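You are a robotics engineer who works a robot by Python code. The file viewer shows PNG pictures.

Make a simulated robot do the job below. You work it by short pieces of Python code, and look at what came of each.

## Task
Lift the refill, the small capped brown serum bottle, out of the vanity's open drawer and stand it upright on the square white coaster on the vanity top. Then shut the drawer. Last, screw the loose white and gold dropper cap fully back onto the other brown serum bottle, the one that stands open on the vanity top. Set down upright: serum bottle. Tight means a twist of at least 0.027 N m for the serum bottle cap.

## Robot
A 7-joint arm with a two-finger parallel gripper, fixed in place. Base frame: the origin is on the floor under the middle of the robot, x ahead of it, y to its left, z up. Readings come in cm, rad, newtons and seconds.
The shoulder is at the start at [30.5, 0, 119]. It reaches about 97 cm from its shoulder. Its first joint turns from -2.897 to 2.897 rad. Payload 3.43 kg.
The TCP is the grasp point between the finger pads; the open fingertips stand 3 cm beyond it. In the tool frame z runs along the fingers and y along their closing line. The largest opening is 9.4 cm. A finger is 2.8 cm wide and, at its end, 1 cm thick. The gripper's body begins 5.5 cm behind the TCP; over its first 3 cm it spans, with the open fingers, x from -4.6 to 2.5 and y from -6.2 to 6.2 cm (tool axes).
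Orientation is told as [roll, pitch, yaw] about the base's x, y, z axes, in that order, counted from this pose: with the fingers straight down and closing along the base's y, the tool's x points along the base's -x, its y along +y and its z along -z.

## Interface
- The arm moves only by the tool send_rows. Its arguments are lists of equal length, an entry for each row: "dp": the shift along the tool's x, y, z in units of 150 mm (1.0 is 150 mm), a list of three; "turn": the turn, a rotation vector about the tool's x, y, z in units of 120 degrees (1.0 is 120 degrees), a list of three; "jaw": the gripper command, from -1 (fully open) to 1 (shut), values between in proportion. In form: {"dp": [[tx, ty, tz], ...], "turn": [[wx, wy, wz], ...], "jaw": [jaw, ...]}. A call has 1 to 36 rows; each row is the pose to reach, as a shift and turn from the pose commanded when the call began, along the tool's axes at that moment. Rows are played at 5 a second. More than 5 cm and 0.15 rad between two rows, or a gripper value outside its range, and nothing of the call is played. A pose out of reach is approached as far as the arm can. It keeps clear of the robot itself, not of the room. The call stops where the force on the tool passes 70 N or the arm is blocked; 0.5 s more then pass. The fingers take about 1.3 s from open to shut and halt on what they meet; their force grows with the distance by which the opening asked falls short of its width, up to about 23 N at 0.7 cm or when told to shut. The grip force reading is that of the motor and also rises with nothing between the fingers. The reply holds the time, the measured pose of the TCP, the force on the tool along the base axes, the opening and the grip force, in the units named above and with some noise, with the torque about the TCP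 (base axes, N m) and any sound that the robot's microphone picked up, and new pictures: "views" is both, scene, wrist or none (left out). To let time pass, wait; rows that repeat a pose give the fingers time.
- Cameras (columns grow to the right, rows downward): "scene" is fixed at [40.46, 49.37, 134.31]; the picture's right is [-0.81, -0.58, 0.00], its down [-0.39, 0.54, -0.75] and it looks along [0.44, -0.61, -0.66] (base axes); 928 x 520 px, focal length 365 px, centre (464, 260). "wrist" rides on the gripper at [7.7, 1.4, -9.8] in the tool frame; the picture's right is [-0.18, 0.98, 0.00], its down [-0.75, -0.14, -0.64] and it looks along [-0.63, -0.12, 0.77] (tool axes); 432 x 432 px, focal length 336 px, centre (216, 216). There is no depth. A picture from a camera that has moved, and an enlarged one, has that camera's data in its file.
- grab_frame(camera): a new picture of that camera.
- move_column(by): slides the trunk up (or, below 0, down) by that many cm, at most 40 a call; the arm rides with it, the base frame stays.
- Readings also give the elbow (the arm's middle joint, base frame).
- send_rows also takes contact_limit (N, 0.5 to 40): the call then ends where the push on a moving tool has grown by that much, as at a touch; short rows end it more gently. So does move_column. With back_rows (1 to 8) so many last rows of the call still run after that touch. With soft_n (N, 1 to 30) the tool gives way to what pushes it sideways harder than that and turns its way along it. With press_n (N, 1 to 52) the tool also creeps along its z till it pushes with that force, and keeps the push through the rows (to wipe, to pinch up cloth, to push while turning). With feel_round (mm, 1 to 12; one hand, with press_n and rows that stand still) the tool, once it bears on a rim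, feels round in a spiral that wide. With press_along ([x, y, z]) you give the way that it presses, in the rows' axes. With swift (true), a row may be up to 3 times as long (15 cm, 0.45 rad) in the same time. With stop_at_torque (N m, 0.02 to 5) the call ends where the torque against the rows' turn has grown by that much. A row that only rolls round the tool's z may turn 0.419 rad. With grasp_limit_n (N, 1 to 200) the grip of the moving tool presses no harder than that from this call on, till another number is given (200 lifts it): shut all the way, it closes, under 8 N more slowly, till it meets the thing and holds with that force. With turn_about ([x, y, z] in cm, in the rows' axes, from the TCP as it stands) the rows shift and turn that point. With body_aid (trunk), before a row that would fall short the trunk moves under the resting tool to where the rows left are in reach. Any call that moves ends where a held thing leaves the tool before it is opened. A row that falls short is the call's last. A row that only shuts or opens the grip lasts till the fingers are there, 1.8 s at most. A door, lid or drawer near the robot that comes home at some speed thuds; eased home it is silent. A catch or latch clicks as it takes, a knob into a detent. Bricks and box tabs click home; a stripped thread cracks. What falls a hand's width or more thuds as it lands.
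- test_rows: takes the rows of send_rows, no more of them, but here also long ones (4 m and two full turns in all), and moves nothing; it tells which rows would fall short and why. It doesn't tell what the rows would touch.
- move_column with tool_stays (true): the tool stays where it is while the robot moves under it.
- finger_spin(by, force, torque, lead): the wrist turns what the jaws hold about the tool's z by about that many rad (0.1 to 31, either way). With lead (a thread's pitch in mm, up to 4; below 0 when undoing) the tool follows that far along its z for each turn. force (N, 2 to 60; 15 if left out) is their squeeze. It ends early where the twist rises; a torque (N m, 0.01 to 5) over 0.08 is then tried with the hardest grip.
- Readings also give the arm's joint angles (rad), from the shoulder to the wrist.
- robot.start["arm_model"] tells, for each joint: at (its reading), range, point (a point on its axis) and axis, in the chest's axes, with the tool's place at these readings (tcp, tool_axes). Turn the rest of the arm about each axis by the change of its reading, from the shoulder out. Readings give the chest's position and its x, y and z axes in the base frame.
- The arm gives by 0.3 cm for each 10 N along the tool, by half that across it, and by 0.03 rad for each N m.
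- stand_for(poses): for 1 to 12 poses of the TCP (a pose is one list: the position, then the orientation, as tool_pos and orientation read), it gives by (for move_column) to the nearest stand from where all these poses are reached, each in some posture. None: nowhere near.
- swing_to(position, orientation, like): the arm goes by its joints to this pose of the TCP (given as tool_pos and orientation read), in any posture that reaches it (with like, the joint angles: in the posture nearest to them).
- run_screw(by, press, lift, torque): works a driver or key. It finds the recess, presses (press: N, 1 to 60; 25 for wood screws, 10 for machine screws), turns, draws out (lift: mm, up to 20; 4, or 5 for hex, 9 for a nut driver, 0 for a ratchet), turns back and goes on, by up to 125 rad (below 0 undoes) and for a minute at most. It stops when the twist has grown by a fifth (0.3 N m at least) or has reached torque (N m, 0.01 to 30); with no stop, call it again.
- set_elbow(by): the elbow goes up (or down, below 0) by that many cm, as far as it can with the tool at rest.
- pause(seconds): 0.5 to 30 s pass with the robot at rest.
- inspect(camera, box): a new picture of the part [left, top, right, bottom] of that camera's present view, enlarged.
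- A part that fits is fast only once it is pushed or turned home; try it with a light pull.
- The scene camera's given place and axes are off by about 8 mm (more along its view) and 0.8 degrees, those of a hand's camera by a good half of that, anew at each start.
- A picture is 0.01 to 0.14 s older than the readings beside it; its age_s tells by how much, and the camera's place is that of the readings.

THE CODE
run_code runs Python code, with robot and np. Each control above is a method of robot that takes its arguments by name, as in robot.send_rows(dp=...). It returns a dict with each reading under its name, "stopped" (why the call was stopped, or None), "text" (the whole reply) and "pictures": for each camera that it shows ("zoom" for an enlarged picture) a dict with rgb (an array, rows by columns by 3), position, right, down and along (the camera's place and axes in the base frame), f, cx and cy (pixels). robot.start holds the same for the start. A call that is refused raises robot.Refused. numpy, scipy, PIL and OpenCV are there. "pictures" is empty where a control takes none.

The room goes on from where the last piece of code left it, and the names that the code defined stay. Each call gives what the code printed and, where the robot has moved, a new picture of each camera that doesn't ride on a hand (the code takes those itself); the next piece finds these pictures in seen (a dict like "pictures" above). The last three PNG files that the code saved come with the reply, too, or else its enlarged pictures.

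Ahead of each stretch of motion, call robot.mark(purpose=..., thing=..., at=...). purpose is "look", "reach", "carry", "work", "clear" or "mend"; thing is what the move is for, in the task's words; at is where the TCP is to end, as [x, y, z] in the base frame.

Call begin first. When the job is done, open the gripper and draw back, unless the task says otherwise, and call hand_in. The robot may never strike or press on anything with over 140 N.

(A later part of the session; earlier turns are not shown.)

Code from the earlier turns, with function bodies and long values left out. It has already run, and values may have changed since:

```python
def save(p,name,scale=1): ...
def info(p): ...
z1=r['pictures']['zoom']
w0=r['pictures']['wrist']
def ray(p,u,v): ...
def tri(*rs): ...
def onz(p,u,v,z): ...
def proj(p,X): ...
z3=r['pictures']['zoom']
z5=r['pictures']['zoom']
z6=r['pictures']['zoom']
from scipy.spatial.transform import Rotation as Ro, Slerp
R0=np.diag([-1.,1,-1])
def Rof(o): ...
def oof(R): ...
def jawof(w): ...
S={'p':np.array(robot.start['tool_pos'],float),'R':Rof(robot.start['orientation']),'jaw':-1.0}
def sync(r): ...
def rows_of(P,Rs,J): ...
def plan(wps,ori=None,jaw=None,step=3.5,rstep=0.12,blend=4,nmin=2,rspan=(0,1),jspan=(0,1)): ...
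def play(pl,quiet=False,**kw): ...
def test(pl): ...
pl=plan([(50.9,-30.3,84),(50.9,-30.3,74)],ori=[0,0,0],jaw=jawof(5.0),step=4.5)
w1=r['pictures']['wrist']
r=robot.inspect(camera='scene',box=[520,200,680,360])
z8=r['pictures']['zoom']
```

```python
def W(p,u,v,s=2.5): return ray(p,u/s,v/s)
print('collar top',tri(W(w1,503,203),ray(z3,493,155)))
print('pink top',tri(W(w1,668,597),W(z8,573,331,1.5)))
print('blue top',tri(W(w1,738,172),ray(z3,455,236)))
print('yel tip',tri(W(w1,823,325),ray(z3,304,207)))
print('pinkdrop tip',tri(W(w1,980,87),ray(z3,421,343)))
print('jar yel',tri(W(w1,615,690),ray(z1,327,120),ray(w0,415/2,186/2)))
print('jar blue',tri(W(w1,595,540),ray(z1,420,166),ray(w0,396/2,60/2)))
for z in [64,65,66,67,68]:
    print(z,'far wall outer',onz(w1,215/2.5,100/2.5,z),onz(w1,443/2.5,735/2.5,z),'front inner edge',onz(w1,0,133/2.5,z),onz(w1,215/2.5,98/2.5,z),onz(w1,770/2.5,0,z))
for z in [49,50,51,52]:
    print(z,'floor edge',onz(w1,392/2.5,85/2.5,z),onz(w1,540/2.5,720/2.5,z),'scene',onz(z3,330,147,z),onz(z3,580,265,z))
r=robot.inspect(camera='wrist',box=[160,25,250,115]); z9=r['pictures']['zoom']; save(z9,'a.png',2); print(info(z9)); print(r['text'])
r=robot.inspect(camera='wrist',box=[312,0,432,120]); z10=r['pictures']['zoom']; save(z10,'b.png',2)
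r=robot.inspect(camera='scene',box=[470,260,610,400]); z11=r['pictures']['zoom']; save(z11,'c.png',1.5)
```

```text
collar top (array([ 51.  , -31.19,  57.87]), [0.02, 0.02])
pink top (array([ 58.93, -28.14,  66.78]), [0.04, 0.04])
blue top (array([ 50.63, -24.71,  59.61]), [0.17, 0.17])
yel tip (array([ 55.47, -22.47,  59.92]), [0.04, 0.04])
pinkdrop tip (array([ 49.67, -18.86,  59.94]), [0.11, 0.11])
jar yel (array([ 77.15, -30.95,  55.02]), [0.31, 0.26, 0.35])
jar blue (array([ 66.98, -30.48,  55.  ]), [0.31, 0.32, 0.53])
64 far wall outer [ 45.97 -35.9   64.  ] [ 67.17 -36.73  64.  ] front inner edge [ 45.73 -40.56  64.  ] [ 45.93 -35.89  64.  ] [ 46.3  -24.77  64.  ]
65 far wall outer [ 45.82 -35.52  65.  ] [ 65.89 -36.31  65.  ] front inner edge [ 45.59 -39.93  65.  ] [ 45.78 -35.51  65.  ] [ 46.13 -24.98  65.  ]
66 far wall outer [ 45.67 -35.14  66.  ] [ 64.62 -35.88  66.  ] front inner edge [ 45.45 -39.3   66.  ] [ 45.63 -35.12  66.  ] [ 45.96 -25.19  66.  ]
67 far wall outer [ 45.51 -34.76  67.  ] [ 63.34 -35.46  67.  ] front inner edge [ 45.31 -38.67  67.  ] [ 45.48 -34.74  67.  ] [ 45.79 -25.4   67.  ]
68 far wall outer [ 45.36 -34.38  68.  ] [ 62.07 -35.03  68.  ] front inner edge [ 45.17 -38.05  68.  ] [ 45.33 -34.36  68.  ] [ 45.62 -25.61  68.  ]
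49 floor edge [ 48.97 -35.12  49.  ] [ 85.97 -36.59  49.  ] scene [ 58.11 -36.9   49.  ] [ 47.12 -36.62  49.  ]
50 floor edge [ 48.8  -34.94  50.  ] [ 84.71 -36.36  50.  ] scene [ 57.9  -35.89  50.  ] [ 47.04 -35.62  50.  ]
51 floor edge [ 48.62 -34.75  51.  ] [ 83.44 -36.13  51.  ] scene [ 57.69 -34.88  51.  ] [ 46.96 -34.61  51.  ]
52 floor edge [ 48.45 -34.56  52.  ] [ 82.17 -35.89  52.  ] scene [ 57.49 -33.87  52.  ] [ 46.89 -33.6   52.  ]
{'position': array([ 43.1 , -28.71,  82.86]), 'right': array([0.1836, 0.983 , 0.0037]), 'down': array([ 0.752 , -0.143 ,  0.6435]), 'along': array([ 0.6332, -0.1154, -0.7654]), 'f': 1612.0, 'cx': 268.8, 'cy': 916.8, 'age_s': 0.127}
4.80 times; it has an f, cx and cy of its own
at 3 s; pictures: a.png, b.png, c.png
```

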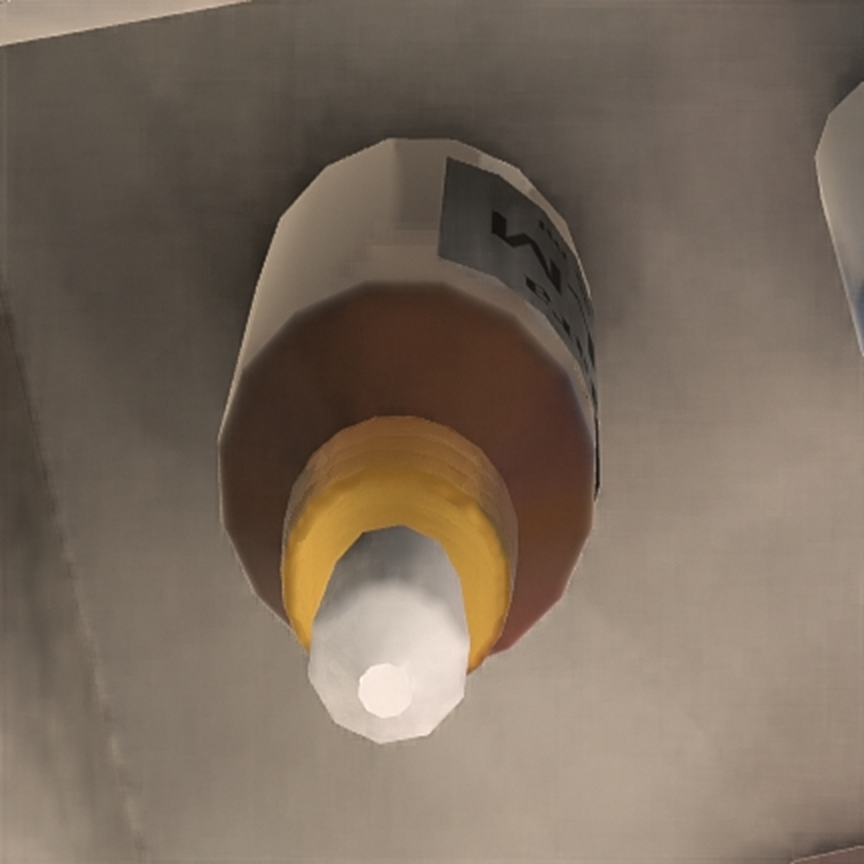

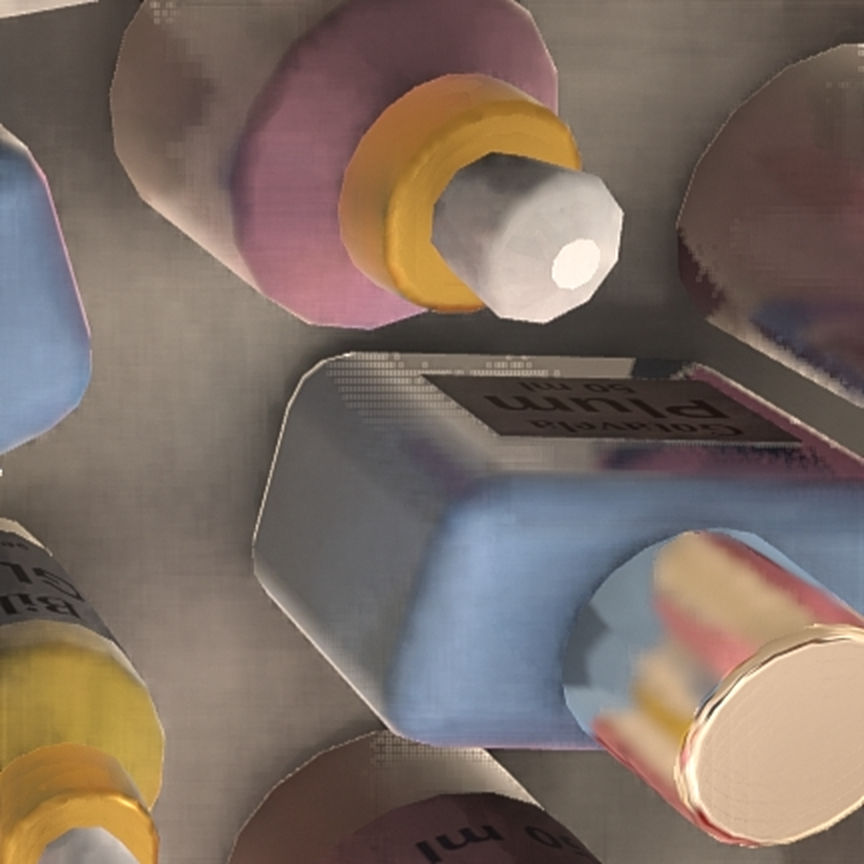

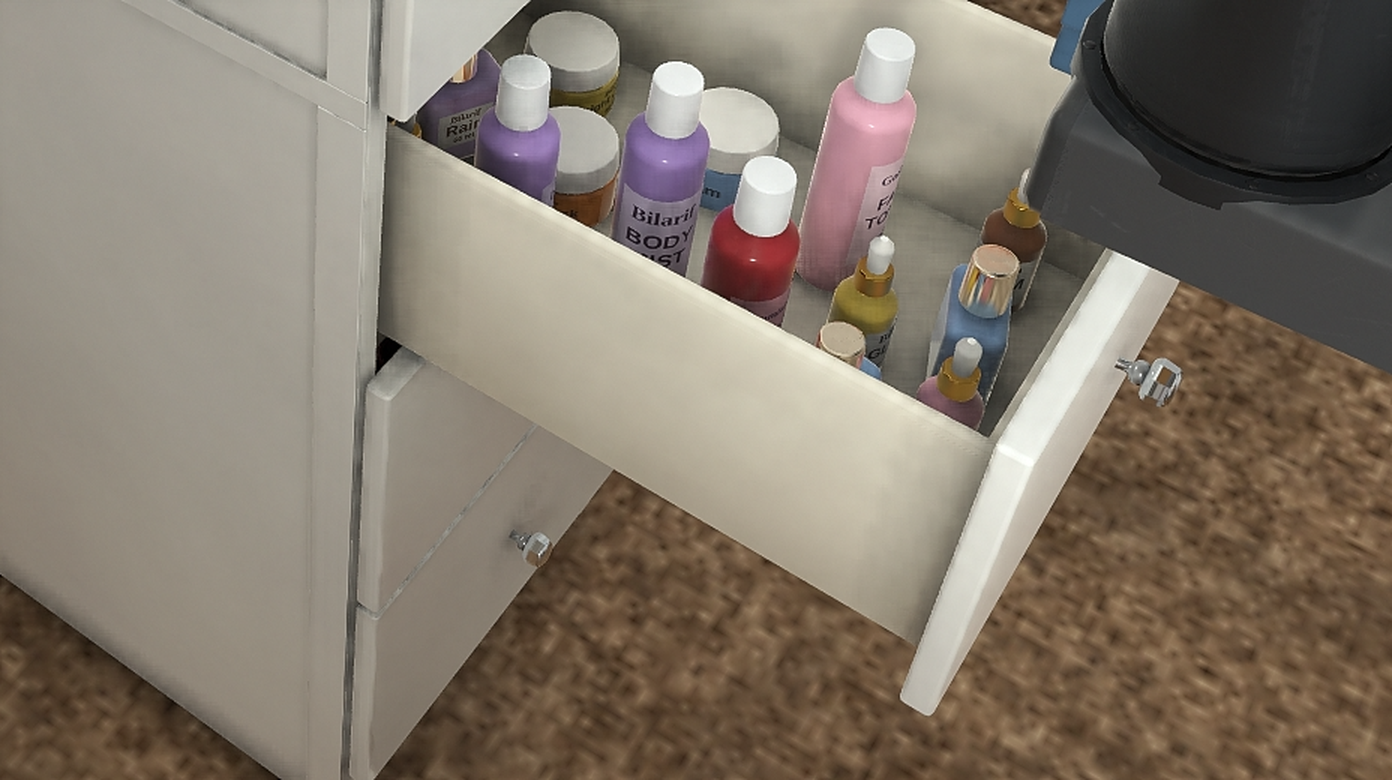

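```python
print('top drawer lower near corner',tri(W(w0,752,158,2),W(z8,149,398,1.5)))
print('top drawer lower far corner',tri(W(w0,285,228,2),W(z8,441,116,1.5)))
print('top near corner',tri(W(w0,842,216,2),W(z8,159,243,1.5)))
for z in [66,67,68,69]:
    print(z,onz(z11,1025/1.5,465/1.5,z),onz(z11,1000/1.5,447/1.5,z),onz(z11,1149/1.5,266/1.5,z),onz(z11,1115/1.5,252/1.5,z), 'w outer',onz(w1,0,5/2.5,z),onz(w1,25/2.5,0,z))
for z in [48,49,50,51]: print(z,onz(z11,929/1.5,715/1.5,z))
# gripper shape in start picture
def ony(p,u,v,y):
    o,d=ray(p,u,v);return (o+d*(y-o[1])/d[1]).round(2)
def onx(p,u,v,x):
    o,d=ray(p,u,v);return (o+d*(x-o[0])/d[0]).round(2)
T0=np.array([64.29,-26.77,104.64])
for n,u,v,y in [('tipL',493,714,5.7),('tipR',570,731,5.7),('stepL',501,641,6.1),('stepR',581,656,6.1),('carrierL',520,514,6.2),('carrierR',612,533,6.2),('housing L',522,461,5.5),('housing R',660,489,5.5),('box',506,408,2.5),('cam',862,310,3.3),('cam2',925,258,3.3)]:
    print(n,ony(z6,u/1.5,v/1.5,T0[1]+y)-T0)
for yaw in [-0.3,0.3]:
    test(plan([(51,-31.2,66),(51,-31.2,59.5)],ori=[0,0,yaw]))
test(plan([(51,-31.2,66),(51,-31.2,59.5)],ori=[0,0.1,0]))
```

```text
top drawer lower near corner (array([74.35, -7.53, 69.36]), [0.33, 0.33])
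top drawer lower far corner (array([ 73.08, -38.83,  69.63]), [0.38, 0.38])
top near corner (array([73.91, -6.97, 80.38]), [0.27, 0.27])
66 [44.62 -8.42 66.  ] [45.77 -8.69 66.  ] [ 43.97 -21.97  66.  ] [ 45.47 -21.91  66.  ] w outer [ 43.61 -38.11  66.  ] [ 43.63 -37.65  66.  ]
67 [44.56 -7.58 67.  ] [45.69 -7.84 67.  ] [ 43.92 -20.92  67.  ] [ 45.39 -20.86  67.  ] w outer [ 43.58 -37.55  67.  ] [ 43.59 -37.12  67.  ]
68 [44.5  -6.73 68.  ] [45.61 -6.99 68.  ] [ 43.87 -19.88  68.  ] [ 45.32 -19.82  68.  ] w outer [ 43.55 -36.99  68.  ] [ 43.56 -36.59  68.  ]
69 [44.44 -5.88 69.  ] [45.53 -6.14 69.  ] [ 43.81 -18.83  69.  ] [ 45.25 -18.77  69.  ] w outer [ 43.52 -36.44  69.  ] [ 43.53 -36.06  69.  ]
48 [44.34 -7.62 48.  ]
49 [44.3  -6.96 49.  ]
50 [44.25 -6.3  50.  ]
51 [44.21 -5.64 51.  ]
tipL [ 0.49  5.7  -2.46]
tipR [-2.45  5.7  -2.33]
stepL [0.59 6.1  0.4 ]
stepR [-2.37  6.1   0.57]
carrierL [0.76 6.2  4.85]
carrierR [-2.52  6.2   4.89]
housing L [1.29 5.5  6.32]
housing R [-3.55  5.5   6.35]
box [3.3  2.5  6.96]
cam [-7.77  3.3  11.99]
cam2 [-9.14  3.3  13.65]
5 every row is in reach
5 every row is in reach
5 every row is in reach
at 3 s; pictures: scene
```

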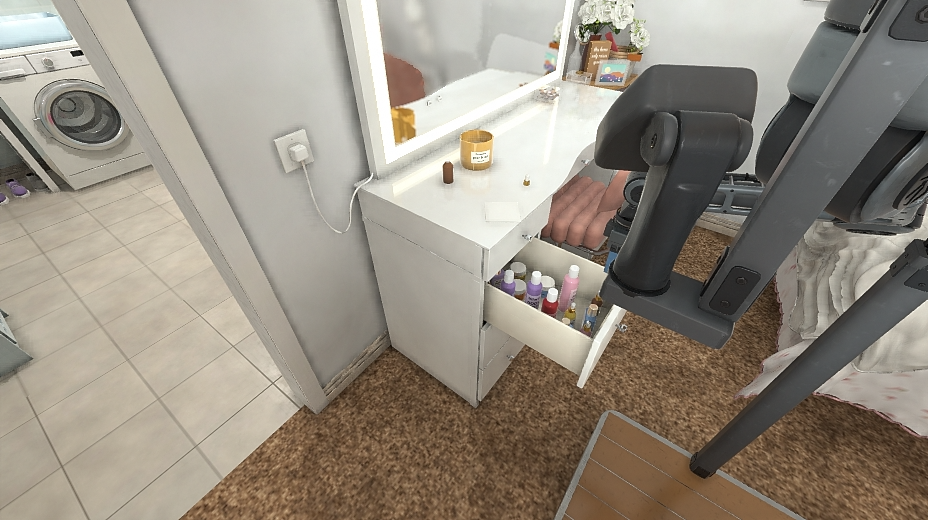

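```python
Rs0=Rof(robot.start['orientation'])
CAM_t=Rs0.T@(w0['position']-np.array(robot.start['tool_pos']))
CAM_R=Rs0.T@np.stack([w0['right'],w0['down'],w0['along']],1)
print(CAM_t,CAM_R)
def tcp_of(p):
    R=np.stack([p['right'],p['down'],p['along']],1)@CAM_R.T
    return (p['position']-R@CAM_t).round(2),oof(R).round(4)
print(tcp_of(w1))
S['p']=tcp_of(w1)[0]
robot.mark(purpose='reach',thing='refill (small capped brown serum bottle)',at=[50.8,-31.15,59.6])
r=play(plan([(50.8,-31.15,64.3)],ori=[0,0,-0.08],jaw=jawof(3.2),step=2.2,jspan=(0,0.3)),views='wrist')
pp=r['pictures']['wrist'];print(Rof(r['orientation']).T@(pp['position']-np.array(r['tool_pos'])))
r=robot.grab_frame(camera='wrist'); w2=r['pictures']['wrist']; save(w2,'a.png',2.5); print(info(w2),tcp_of(w2),r.keys())
c=proj(w2,(51,-31.2,57))
r=robot.inspect(camera='wrist',box=[int(c[0]-55),int(c[1]-55),int(c[0]+55),int(c[1]+55)]); z12=r['pictures']['zoom']; save(z12,'b.png',2)
```

```text
[ 7.62787196  1.39785144 -9.74856301] [[-0.18597727 -0.75172953 -0.63258125]
 [ 0.98251196 -0.14419721 -0.11736488]
 [-0.00304045 -0.64341421  0.76552345]]
(array([ 50.73, -30.08,  73.11]), array([ 0.0007, -0.0003,  0.0023]))
time: 4.7
tool_pos: [51.07, -31.21, 64.19]
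orientation: [-0.003, -0.002, -0.081]
ft_force: [0.5, 0.4, -0.8]
torque: [0.03, -0.03, 0.01]
opening: 3.21
grip_force: 0.1
joint angles: [2.059, 1.068, -2.149, 1.911, 0.871, -1.274, 0.192]
elbow: [17.43, -31.98, 97.9]
joints allow a turn about the tool's z of: [0.0, -3.665]
trunk travel left (down, up): [-30.5, 18.5]
chest position: [30.65, -0.07, 118.76]
chest axes: [[1.0, 0.0, -0.001], [0.0, 1.0, 0.0006], [0.001, -0.0006, 1.0]]
[ 7.74865125  1.48713495 -9.77002219]
{'position': array([ 43.45, -29.07,  73.94]), 'right': array([ 2.635e-01,  9.646e-01, -7.000e-04]), 'down': array([ 0.739 , -0.2014,  0.6429]), 'along': array([ 0.62  , -0.1699, -0.7659]), 'f': 335.8, 'cx': 216.0, 'cy': 216.0, 'age_s': 0.102} (array([ 50.93, -31.1 ,  64.19]), array([-0.0035,  0.0014, -0.0796])) dict_keys(['stopped', 'text', 'taken', 'pictures'])
at 5 s; pictures: scene, a.png, b.png
```

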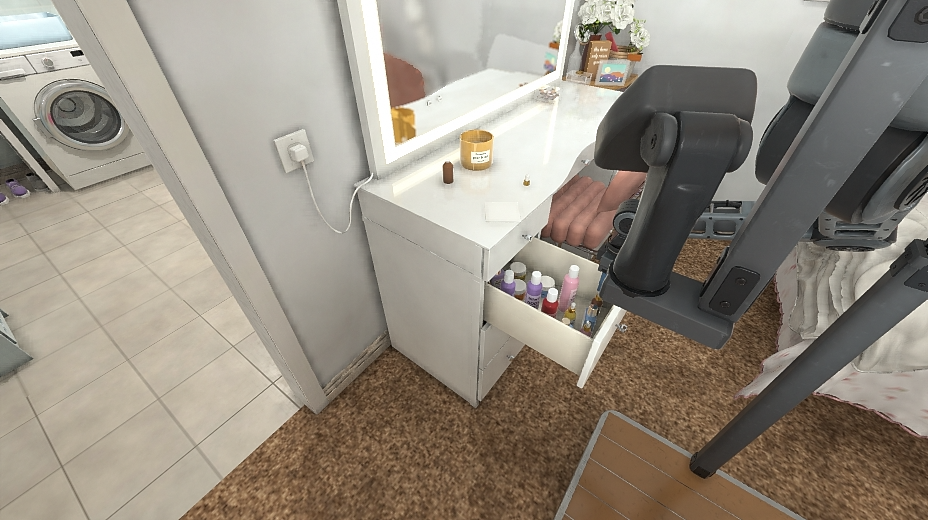

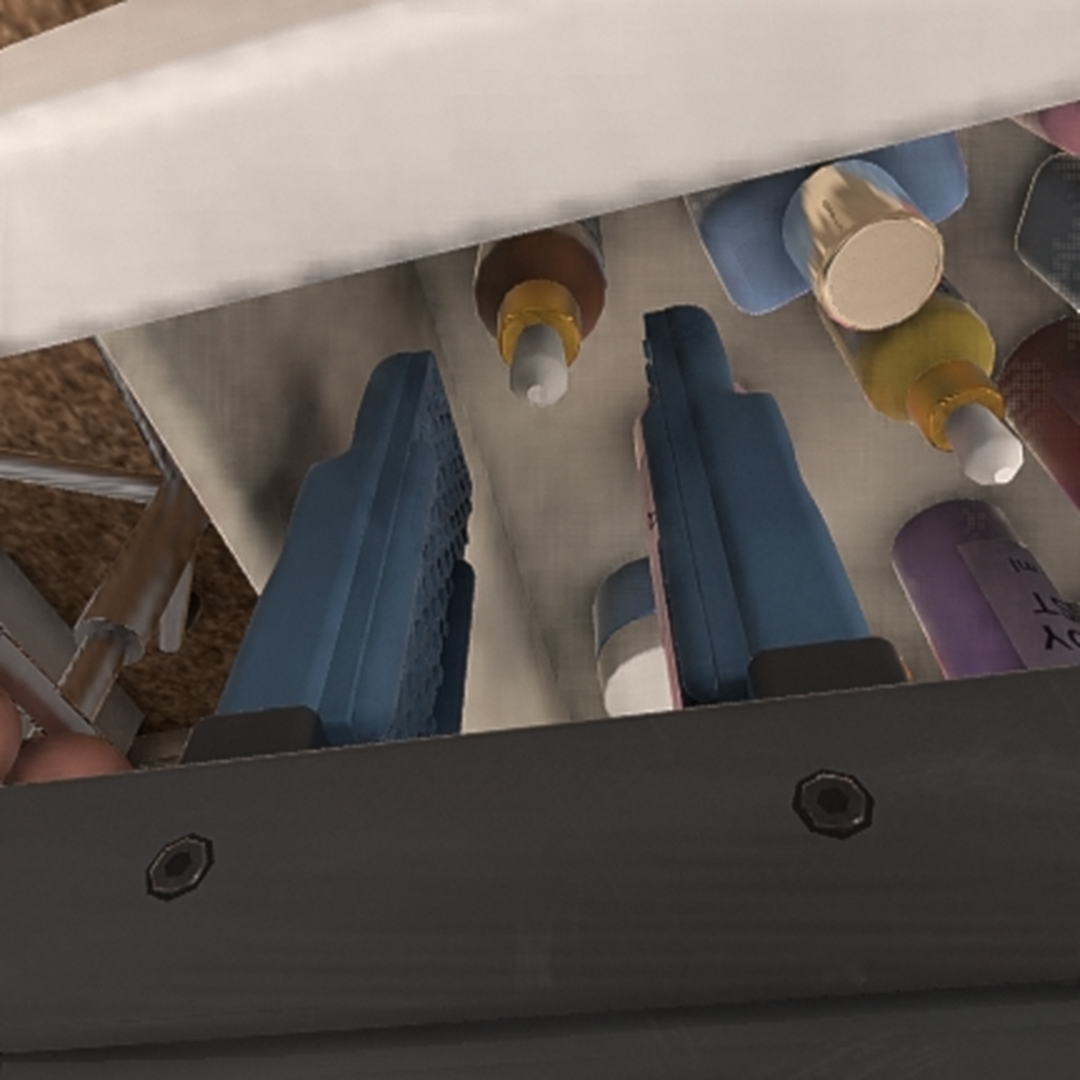

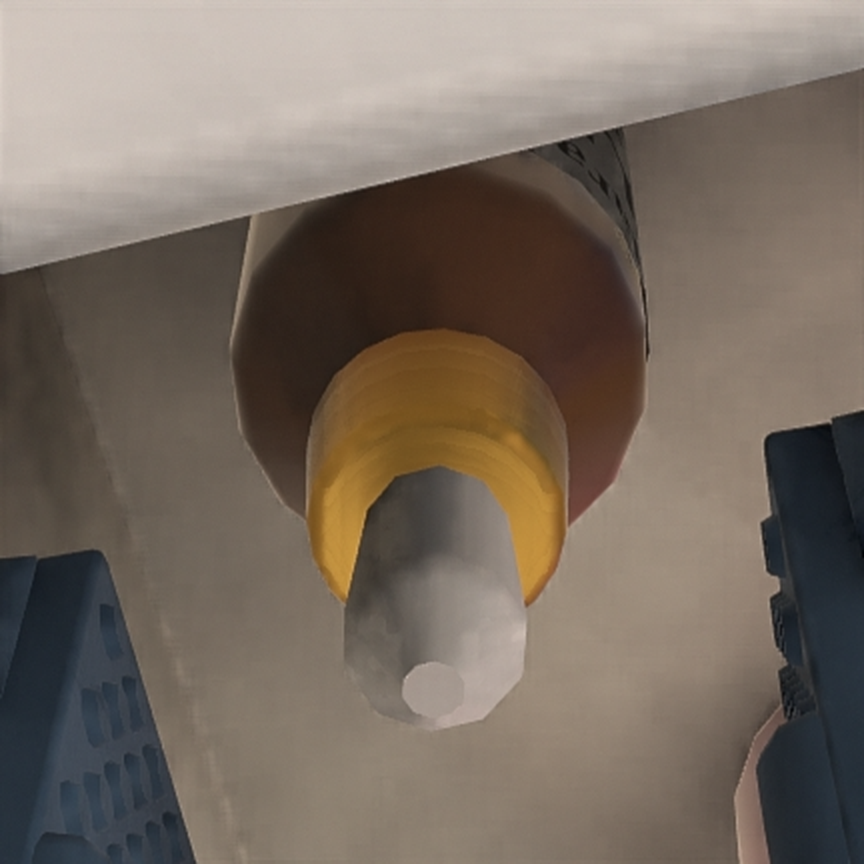

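```python
print('tip',tri(W(z9,385,690,2),W(z12,433,690,2)))
print('collar top',tri(W(z9,397,580,2),W(z12,437,530,2)),tri(W(z9,397,580,2),W(z12,437,530,2),ray(z3,493,155)))
print('yel tip',tri(W(w1,823,325),W(w2,1001,475)),'blue',tri(W(w1,738,172),W(w2,884,274)))
for z in [67.5,68,68.5,69]:
    print(z,'inner w2',onz(w2,0,357/2.5,z),onz(w2,1080/2.5,101/2.5,z),'w1',onz(w1,0,133/2.5,z),onz(w1,770/2.5,0,z),'outer',onz(w2,0,118/2.5,z),onz(w2,390/2.5,0,z))
camT=dict(position=np.array([7.7,1.43,-9.77]),right=CAM_R[:,0],down=CAM_R[:,1],along=CAM_R[:,2],f=335.8,cx=216,cy=216)
for w in [3.2,5.1]:
  for X in [(1.4,-w/2,3),(-1.4,-w/2,3),(1.4,w/2,3),(-1.4,w/2,3)]: print(X,proj(camT,X)*2.5)
for X in [(1.4,-4.7,3),(-1.4,-4.7,3),(1.4,4.7,3),(-1.4,4.7,3)]: print(X,proj(camT,X)*2)
for p,wpx in [(z9,232),(z12,261)]:
    d=(np.array([51,-31.2,57.6])-p['position']);print('collar dia',wpx/2/p['f']*(d@p['along']))
d=np.array([80.8,-37.3,82])-z5['position'];print(84/z5['f']*(d@z5['along']))
```

```text
tip (array([ 51.46, -31.31,  59.65]), [0.0, 0.0])
collar top (array([ 51.28, -31.24,  57.89]), [0.0, 0.0]) (array([ 51.16, -31.2 ,  57.96]), [0.09, 0.07, 0.17])
yel tip (array([ 55.55, -22.55,  59.93]), [0.09, 0.09]) blue (array([ 50.94, -24.67,  59.21]), [0.01, 0.01])
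67.5 inner w2 [ 45.51 -34.38  67.5 ] [ 45.8  -25.82  67.5 ] w1 [ 45.24 -38.36  67.5 ] [ 45.7 -25.5  67.5] outer [ 43.92 -33.15  67.5 ] [ 43.98 -30.23  67.5 ]
68 inner w2 [ 45.35 -33.97  68.  ] [ 45.62 -26.08  68.  ] w1 [ 45.17 -38.05  68.  ] [ 45.62 -25.61  68.  ] outer [ 43.88 -32.83  68.  ] [ 43.94 -30.14  68.  ]
68.5 inner w2 [ 45.19 -33.55  68.5 ] [ 45.44 -26.33  68.5 ] w1 [ 45.1  -37.73  68.5 ] [ 45.53 -25.71  68.5 ] outer [ 43.84 -32.51  68.5 ] [ 43.9  -30.05  68.5 ]
69 inner w2 [ 45.03 -33.14  69.  ] [ 45.26 -26.58  69.  ] w1 [ 45.03 -37.42  69.  ] [ 45.45 -25.82  69.  ] outer [ 43.81 -32.2   69.  ] [ 43.86 -29.96  69.  ]
(1.4, -1.6, 3) [430.25 359.  ]
(-1.4, -1.6, 3) [470.  490.5]
(1.4, 1.6, 3) [619.5  325.75]
(-1.4, 1.6, 3) [638.5  464.25]
(1.4, -2.55, 3) [376.  368.5]
(-1.4, -2.55, 3) [421.5 498. ]
(1.4, 2.55, 3) [677.5  315.75]
(-1.4, 2.55, 3) [690.   456.25]
(1.4, -4.7, 3) [205.2 311.6]
(-1.4, -4.7, 3) [251.4 411.6]
(1.4, 4.7, 3) [650.2 233.6]
(-1.4, 4.7, 3) [647.8 350.2]
collar dia 1.7719237468982627
collar dia 1.737265097050572
1.8612814128463584
at 5 s; pictures: none, as the robot has not moved
```

```python
CAM_t=np.array([7.7,1.43,-9.77])
print(tcp_of(w2),S['p'])
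S['p']=tcp_of(w2)[0]
robot.mark(purpose='reach',thing='refill (small capped brown serum bottle)',at=[51.15,-31.42,59.65])
r=play(plan([(51.15,-31.42,62.3),(51.15,-31.42,59.65)],step=1.2,blend=1),contact_limit=5)
r=robot.grab_frame(camera='wrist'); w3=r['pictures']['wrist']; save(w3,'a.png',2.5); print(tcp_of(w3))
r=robot.inspect(camera='scene',box=[555,265,635,335]); z13=r['pictures']['zoom']; save(z13,'b.png')
```

```text
(array([ 50.99, -31.14,  64.17]), array([-0.0035,  0.0014, -0.0796])) [ 50.8  -31.15  64.3 ]
time: 6.9
tool_pos: [51.11, -31.33, 59.91]
orientation: [-0.003, -0.002, -0.081]
ft_force: [-0.6, -0.2, -0.3]
torque: [-0.01, 0.03, 0.0]
opening: 3.21
grip_force: 0.1
joint angles: [2.04, 1.012, -2.18, 1.794, 0.836, -1.204, 0.155]
elbow: [18.42, -30.75, 95.47]
joints allow a turn about the tool's z of: [3.665, -3.491]
trunk travel left (down, up): [-30.5, 18.5]
chest position: [30.66, -0.07, 118.76]
chest axes: [[1.0, 0.0, -0.0011], [0.0, 1.0, 0.0006], [0.0011, -0.0006, 1.0]]
(array([ 51.17, -31.46,  59.91]), array([-0.0036,  0.0003, -0.0783]))
at 7 s; pictures: scene, a.png, b.png
```

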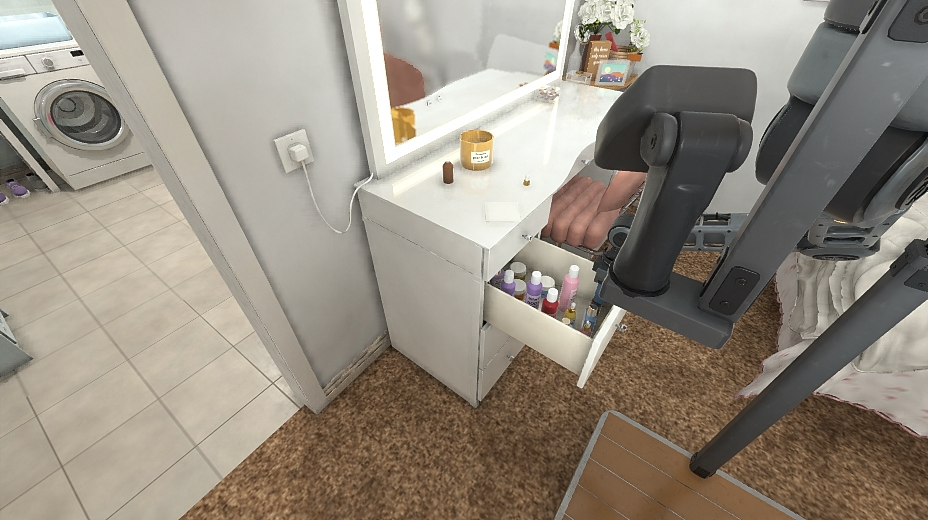

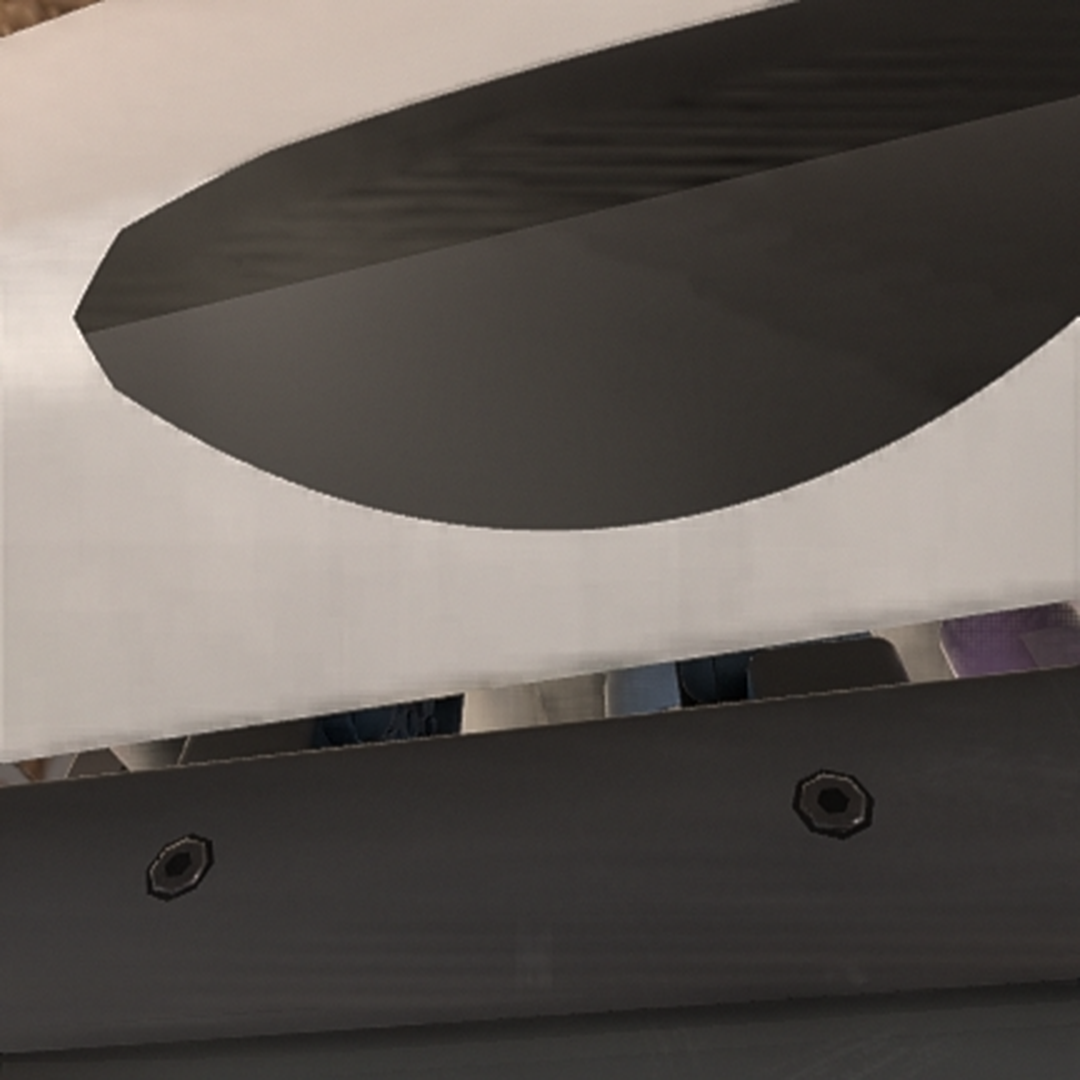

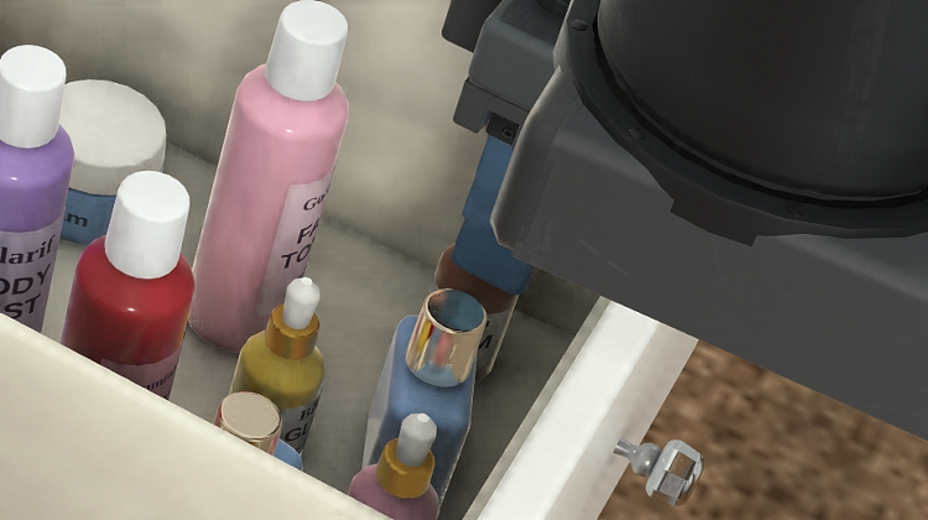

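```python
def hold(jaw,n=1,**kw):
    return play(([S['p']]*n,[S['R']]*n,[jaw]*n),**kw)
r=hold(1.0,grasp_limit_n=15)
r=robot.inspect(camera='scene',box=[555,265,635,335]); z13=r['pictures']['zoom']; save(z13,'b.png')
print(tcp_of(robot.grab_frame(camera='wrist')['pictures']['wrist']))
```

```text
time: 8.3
tool_pos: [51.13, -31.35, 60.03]
orientation: [0.008, -0.002, -0.079]
ft_force: [0.1, 0.4, -0.1]
mean force: [0.06, -0.02, 0.2]
torque: [0.02, 0.02, 0.0]
opening: 1.64
grip_force: 13.9
joint angles: [2.04, 1.012, -2.178, 1.791, 0.846, -1.203, 0.147]
elbow: [18.26, -30.75, 95.63]
joints allow a turn about the tool's z of: [3.665, -3.491]
trunk travel left (down, up): [-30.5, 18.5]
chest position: [30.66, -0.07, 118.76]
chest axes: [[1.0, 0.0, -0.0011], [0.0, 1.0, 0.0007], [0.0011, -0.0007, 1.0]]
(array([ 51.05, -31.53,  59.8 ]), array([ 0.0035,  0.0013, -0.0775]))
at 8 s; pictures: scene, b.png
```

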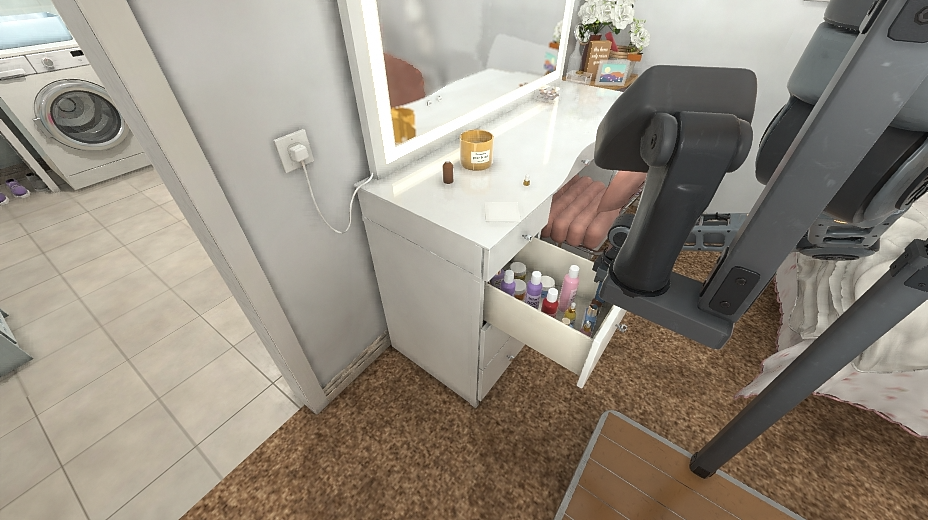

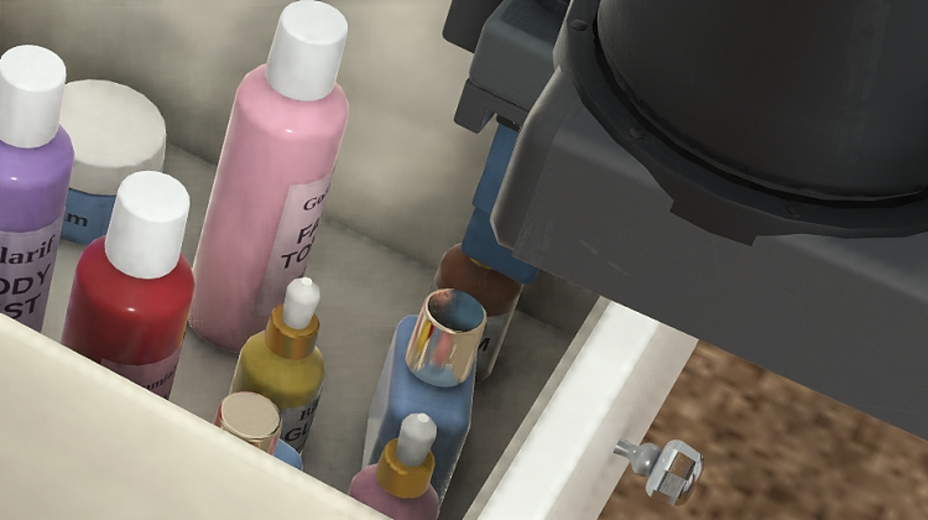

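```python
pl=plan([(51.15,-31.42,83),(66,-26,96.5),(79.2,-21.3,96.5),(79.2,-21.3,92.8)],ori=[0,0,-0.08],step=3.2,blend=[5,6,3])
t=test(pl)
if 'every row' in t['text']:
    robot.mark(purpose='carry',thing='refill (small capped brown serum bottle)',at=[79.2,-21.3,90.7])
    r=play(pl)
    r=robot.grab_frame(camera='wrist'); w4=r['pictures']['wrist']; save(w4,'a.png',2.5); print(tcp_of(w4))
    r=robot.inspect(camera='scene',box=[455,140,565,230]); z14=r['pictures']['zoom']; save(z14,'b.png',1.5)
```

```text
24 every row is in reach
time: 13.3
tool_pos: [79.12, -21.4, 93.08]
orientation: [0.004, -0.002, -0.078]
ft_force: [-0.1, -0.9, 0.3]
torque: [0.0, 0.03, -0.02]
opening: 1.64
grip_force: 13.5
joint angles: [1.258, 1.389, -1.541, 1.81, 1.4, -1.639, 0.621]
elbow: [46.21, -36.5, 111.81]
joints allow a turn about the tool's z of: [2.443, -3.491]
trunk travel left (down, up): [-30.5, 18.5]
chest position: [30.71, -0.06, 118.77]
chest axes: [[1.0, 0.0001, -0.0015], [-0.0001, 1.0, 0.0006], [0.0015, -0.0006, 1.0]]
(array([ 79.17, -21.43,  93.02]), array([-0.0009, -0.0007, -0.0763]))
at 13 s; pictures: scene, a.png, b.png
```

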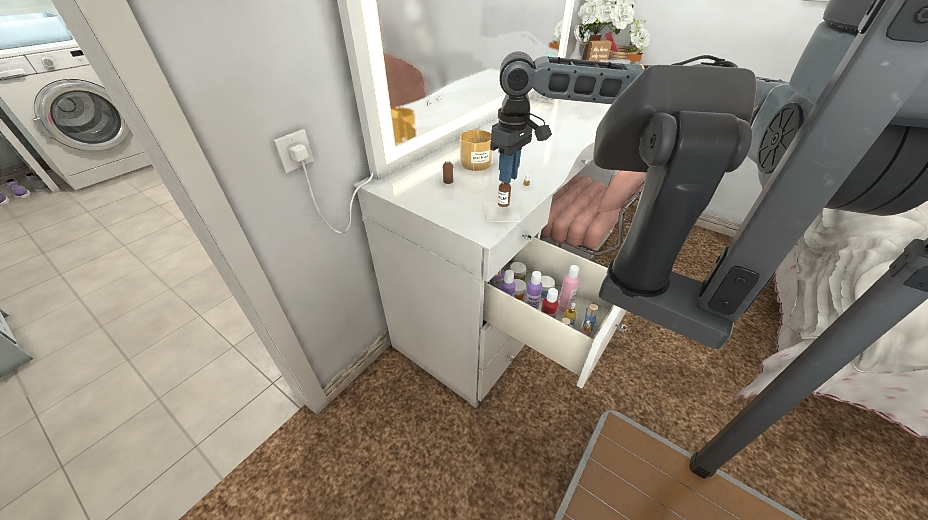

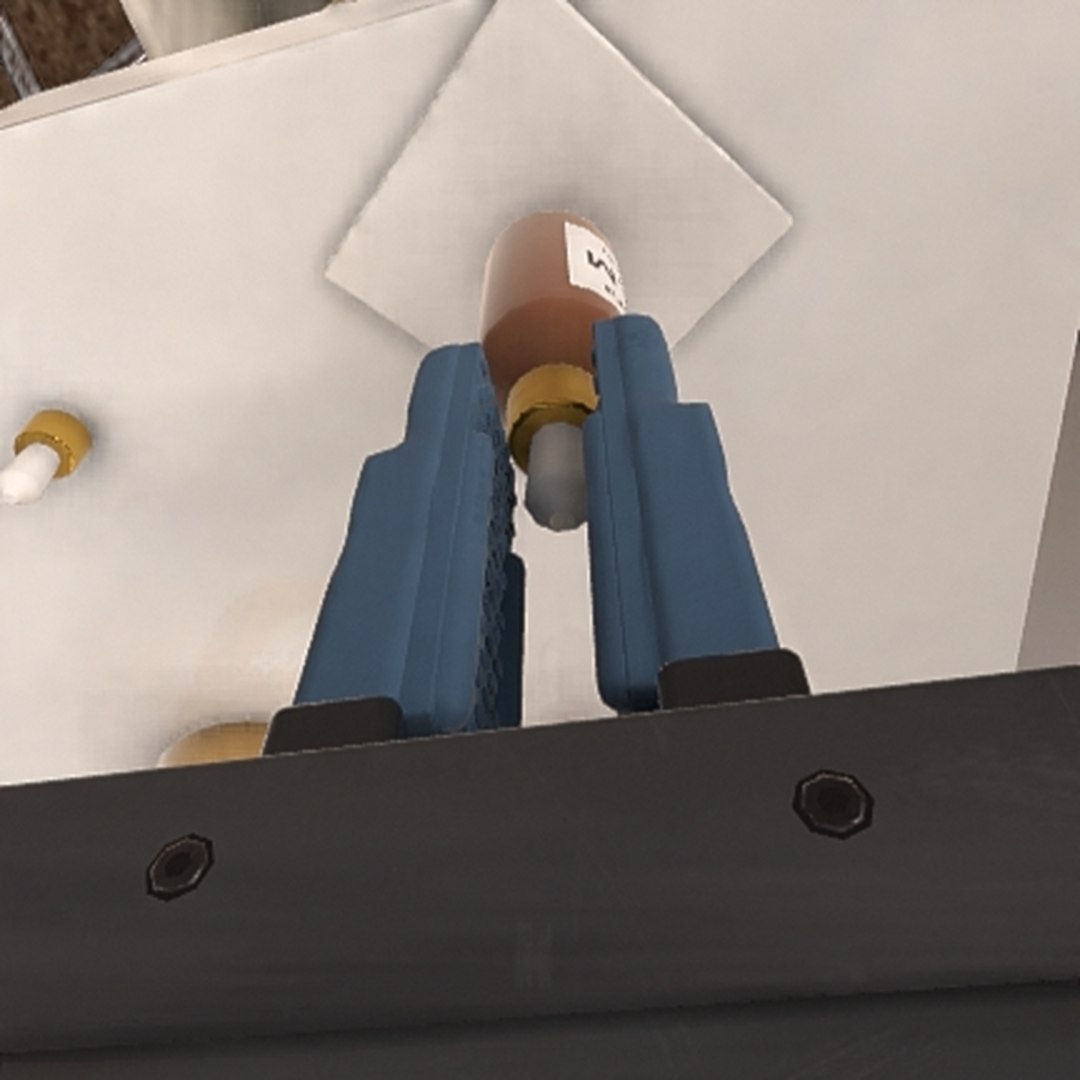

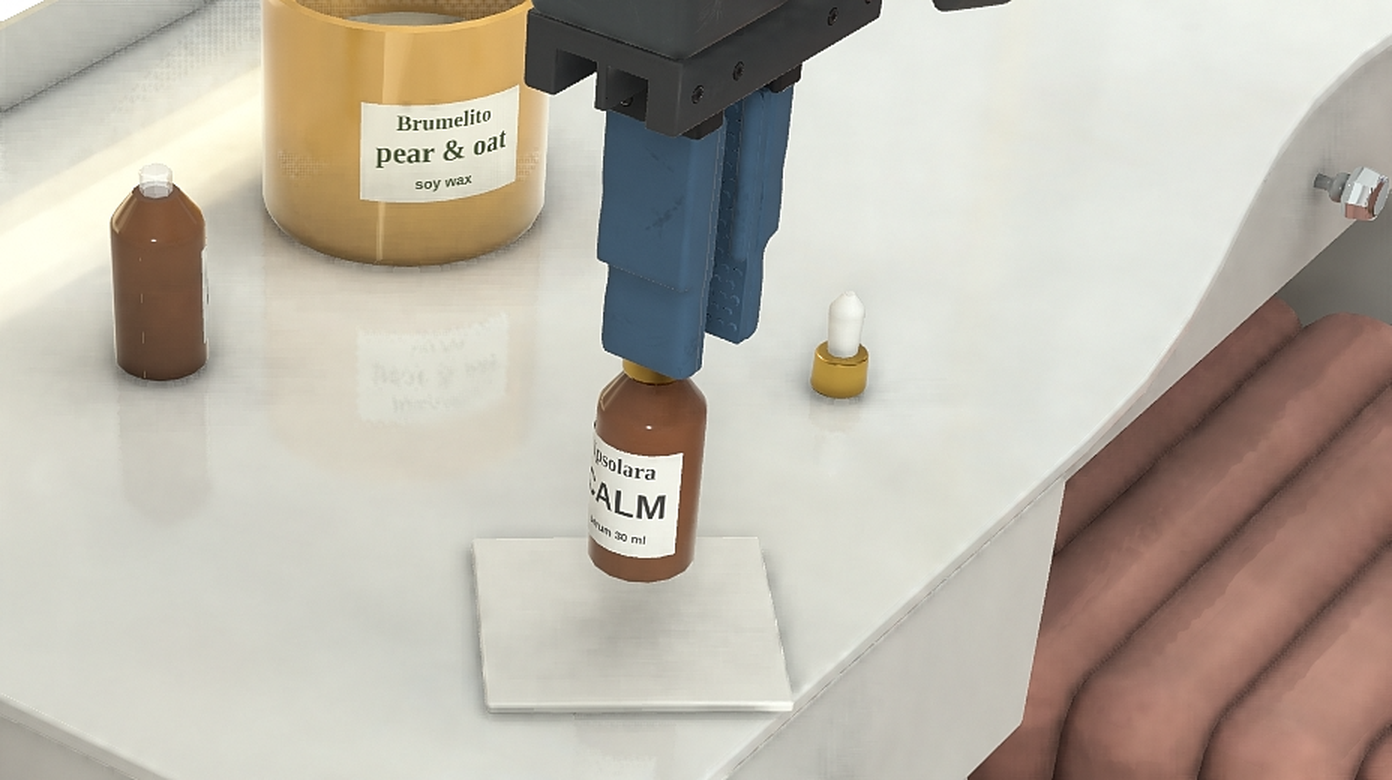

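```python
c2=tri(W(w4,326,275),W(z14,758,537,1.5));c4=tri(W(w4,792,219),W(z14,488,706,1.5));print(c2,c4,(c2[0]+c4[0])/2)
print(tri(W(w4,326,275),W(w0,469,355,2)),tri(W(w4,792,219),W(w0,677,354,2)))
print('bottle base',tri(W(w4,553,272),W(z14,641,550,1.5)))
print('shoulder',tri(W(w4,554,350),W(z14,652,412,1.5)))
print('cap base',tri(W(w4,60,436),W(z14,838,381,1.5)))
for X in [(1.4,1.85,3),(-1.4,1.85,3),(1.4,-0.85,3)]:
    print(X,proj(z14,tcp_of(w4)[0]+S['R']@np.array(X))*1.5)
r=robot.inspect(camera='wrist',box=[152,80,292,220]); z15=r['pictures']['zoom']; save(z15,'a.png',2)
```

```text
(array([ 78.42, -27.26,  81.23]), [0.36, 0.36]) (array([ 80.36, -15.16,  80.98]), [0.24, 0.24]) [ 79.39  -21.21   81.105]
(array([ 78.89, -27.28,  80.8 ]), [0.05, 0.05]) (array([ 80.27, -15.33,  81.87]), [0.08, 0.08])
bottle base (array([ 79.04, -21.18,  83.66]), [0.24, 0.24])
shoulder (array([ 78.83, -21.08,  88.31]), [0.07, 0.07])
cap base (array([ 80.94, -37.08,  81.31]), [0.35, 0.35])
(1.4, 1.85, 3) [652.65 390.  ]
(-1.4, 1.85, 3) [571.5  357.45]
(1.4, -0.85, 3) [708.45 353.1 ]
at 13 s; pictures: a.png
```

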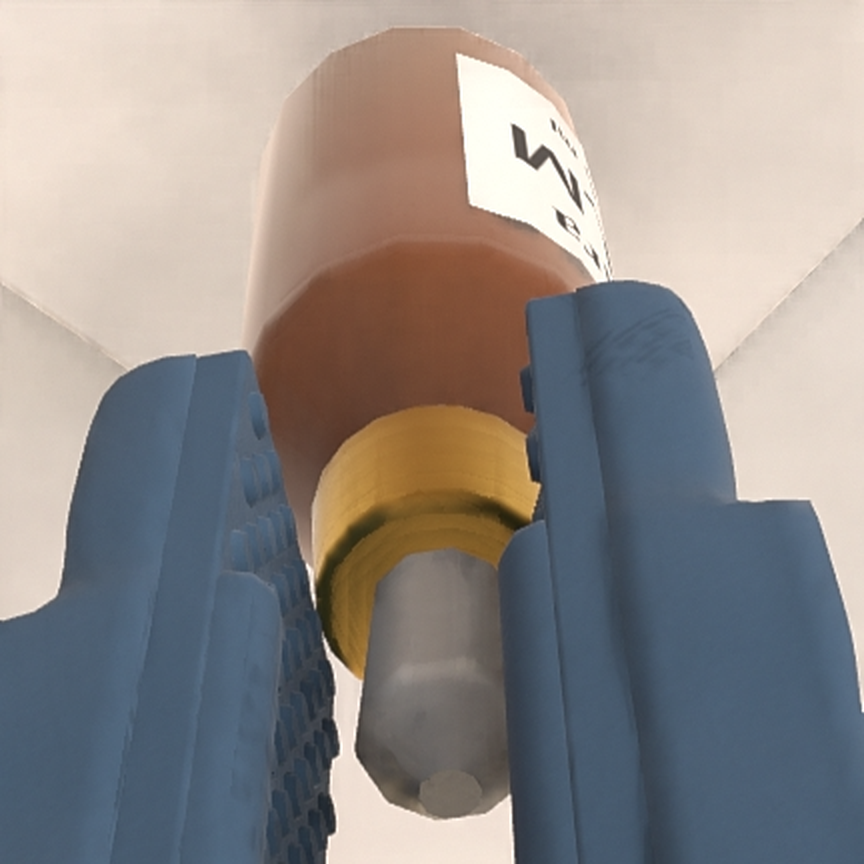

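```python
robot.mark(purpose='carry',thing='refill (small capped brown serum bottle)',at=[79.45,-21.3,90.4])
zs=[92.3,91.8,91.35,91.0,90.75,90.55,90.35,90.15,89.95,89.75,89.55,89.35,89.15]
P=[np.array([min(79.45,79.2+0.1*(i+1)),-21.3,z]) for i,z in enumerate(zs)]
r=play((P,[S['R']]*len(P),[1.0]*len(P)),contact_limit=2.5)
r=robot.grab_frame(camera='wrist'); w5=r['pictures']['wrist']; save(w5,'a.png',2.5); print(tcp_of(w5))
r=robot.inspect(camera='scene',box=[455,140,565,230]); z16=r['pictures']['zoom']; save(z16,'b.png',1.5)
```

```text
time: 15.5
tool_pos: [79.46, -21.54, 90.68]
orientation: [0.004, -0.003, -0.078]
ft_force: [0.5, -0.5, -1.6]
torque: [0.0, 0.0, -0.03]
opening: 1.64
grip_force: 13.5
joint angles: [1.255, 1.358, -1.566, 1.791, 1.361, -1.618, 0.609]
elbow: [46.67, -36.33, 110.25]
joints allow a turn about the tool's z of: [2.443, -3.491]
trunk travel left (down, up): [-30.5, 18.5]
chest position: [30.71, -0.06, 118.77]
chest axes: [[1.0, 0.0, -0.0015], [0.0, 1.0, 0.0006], [0.0015, -0.0006, 1.0]]
stopped in row 8: the force on the tool changed by as much as was asked; the commanded pose now lies on the row's line, as far along as the tool got
(array([ 79.44, -21.55,  90.8 ]), array([-0.0006, -0.0012, -0.0767]))
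at 16 s; pictures: scene, a.png, b.png
```

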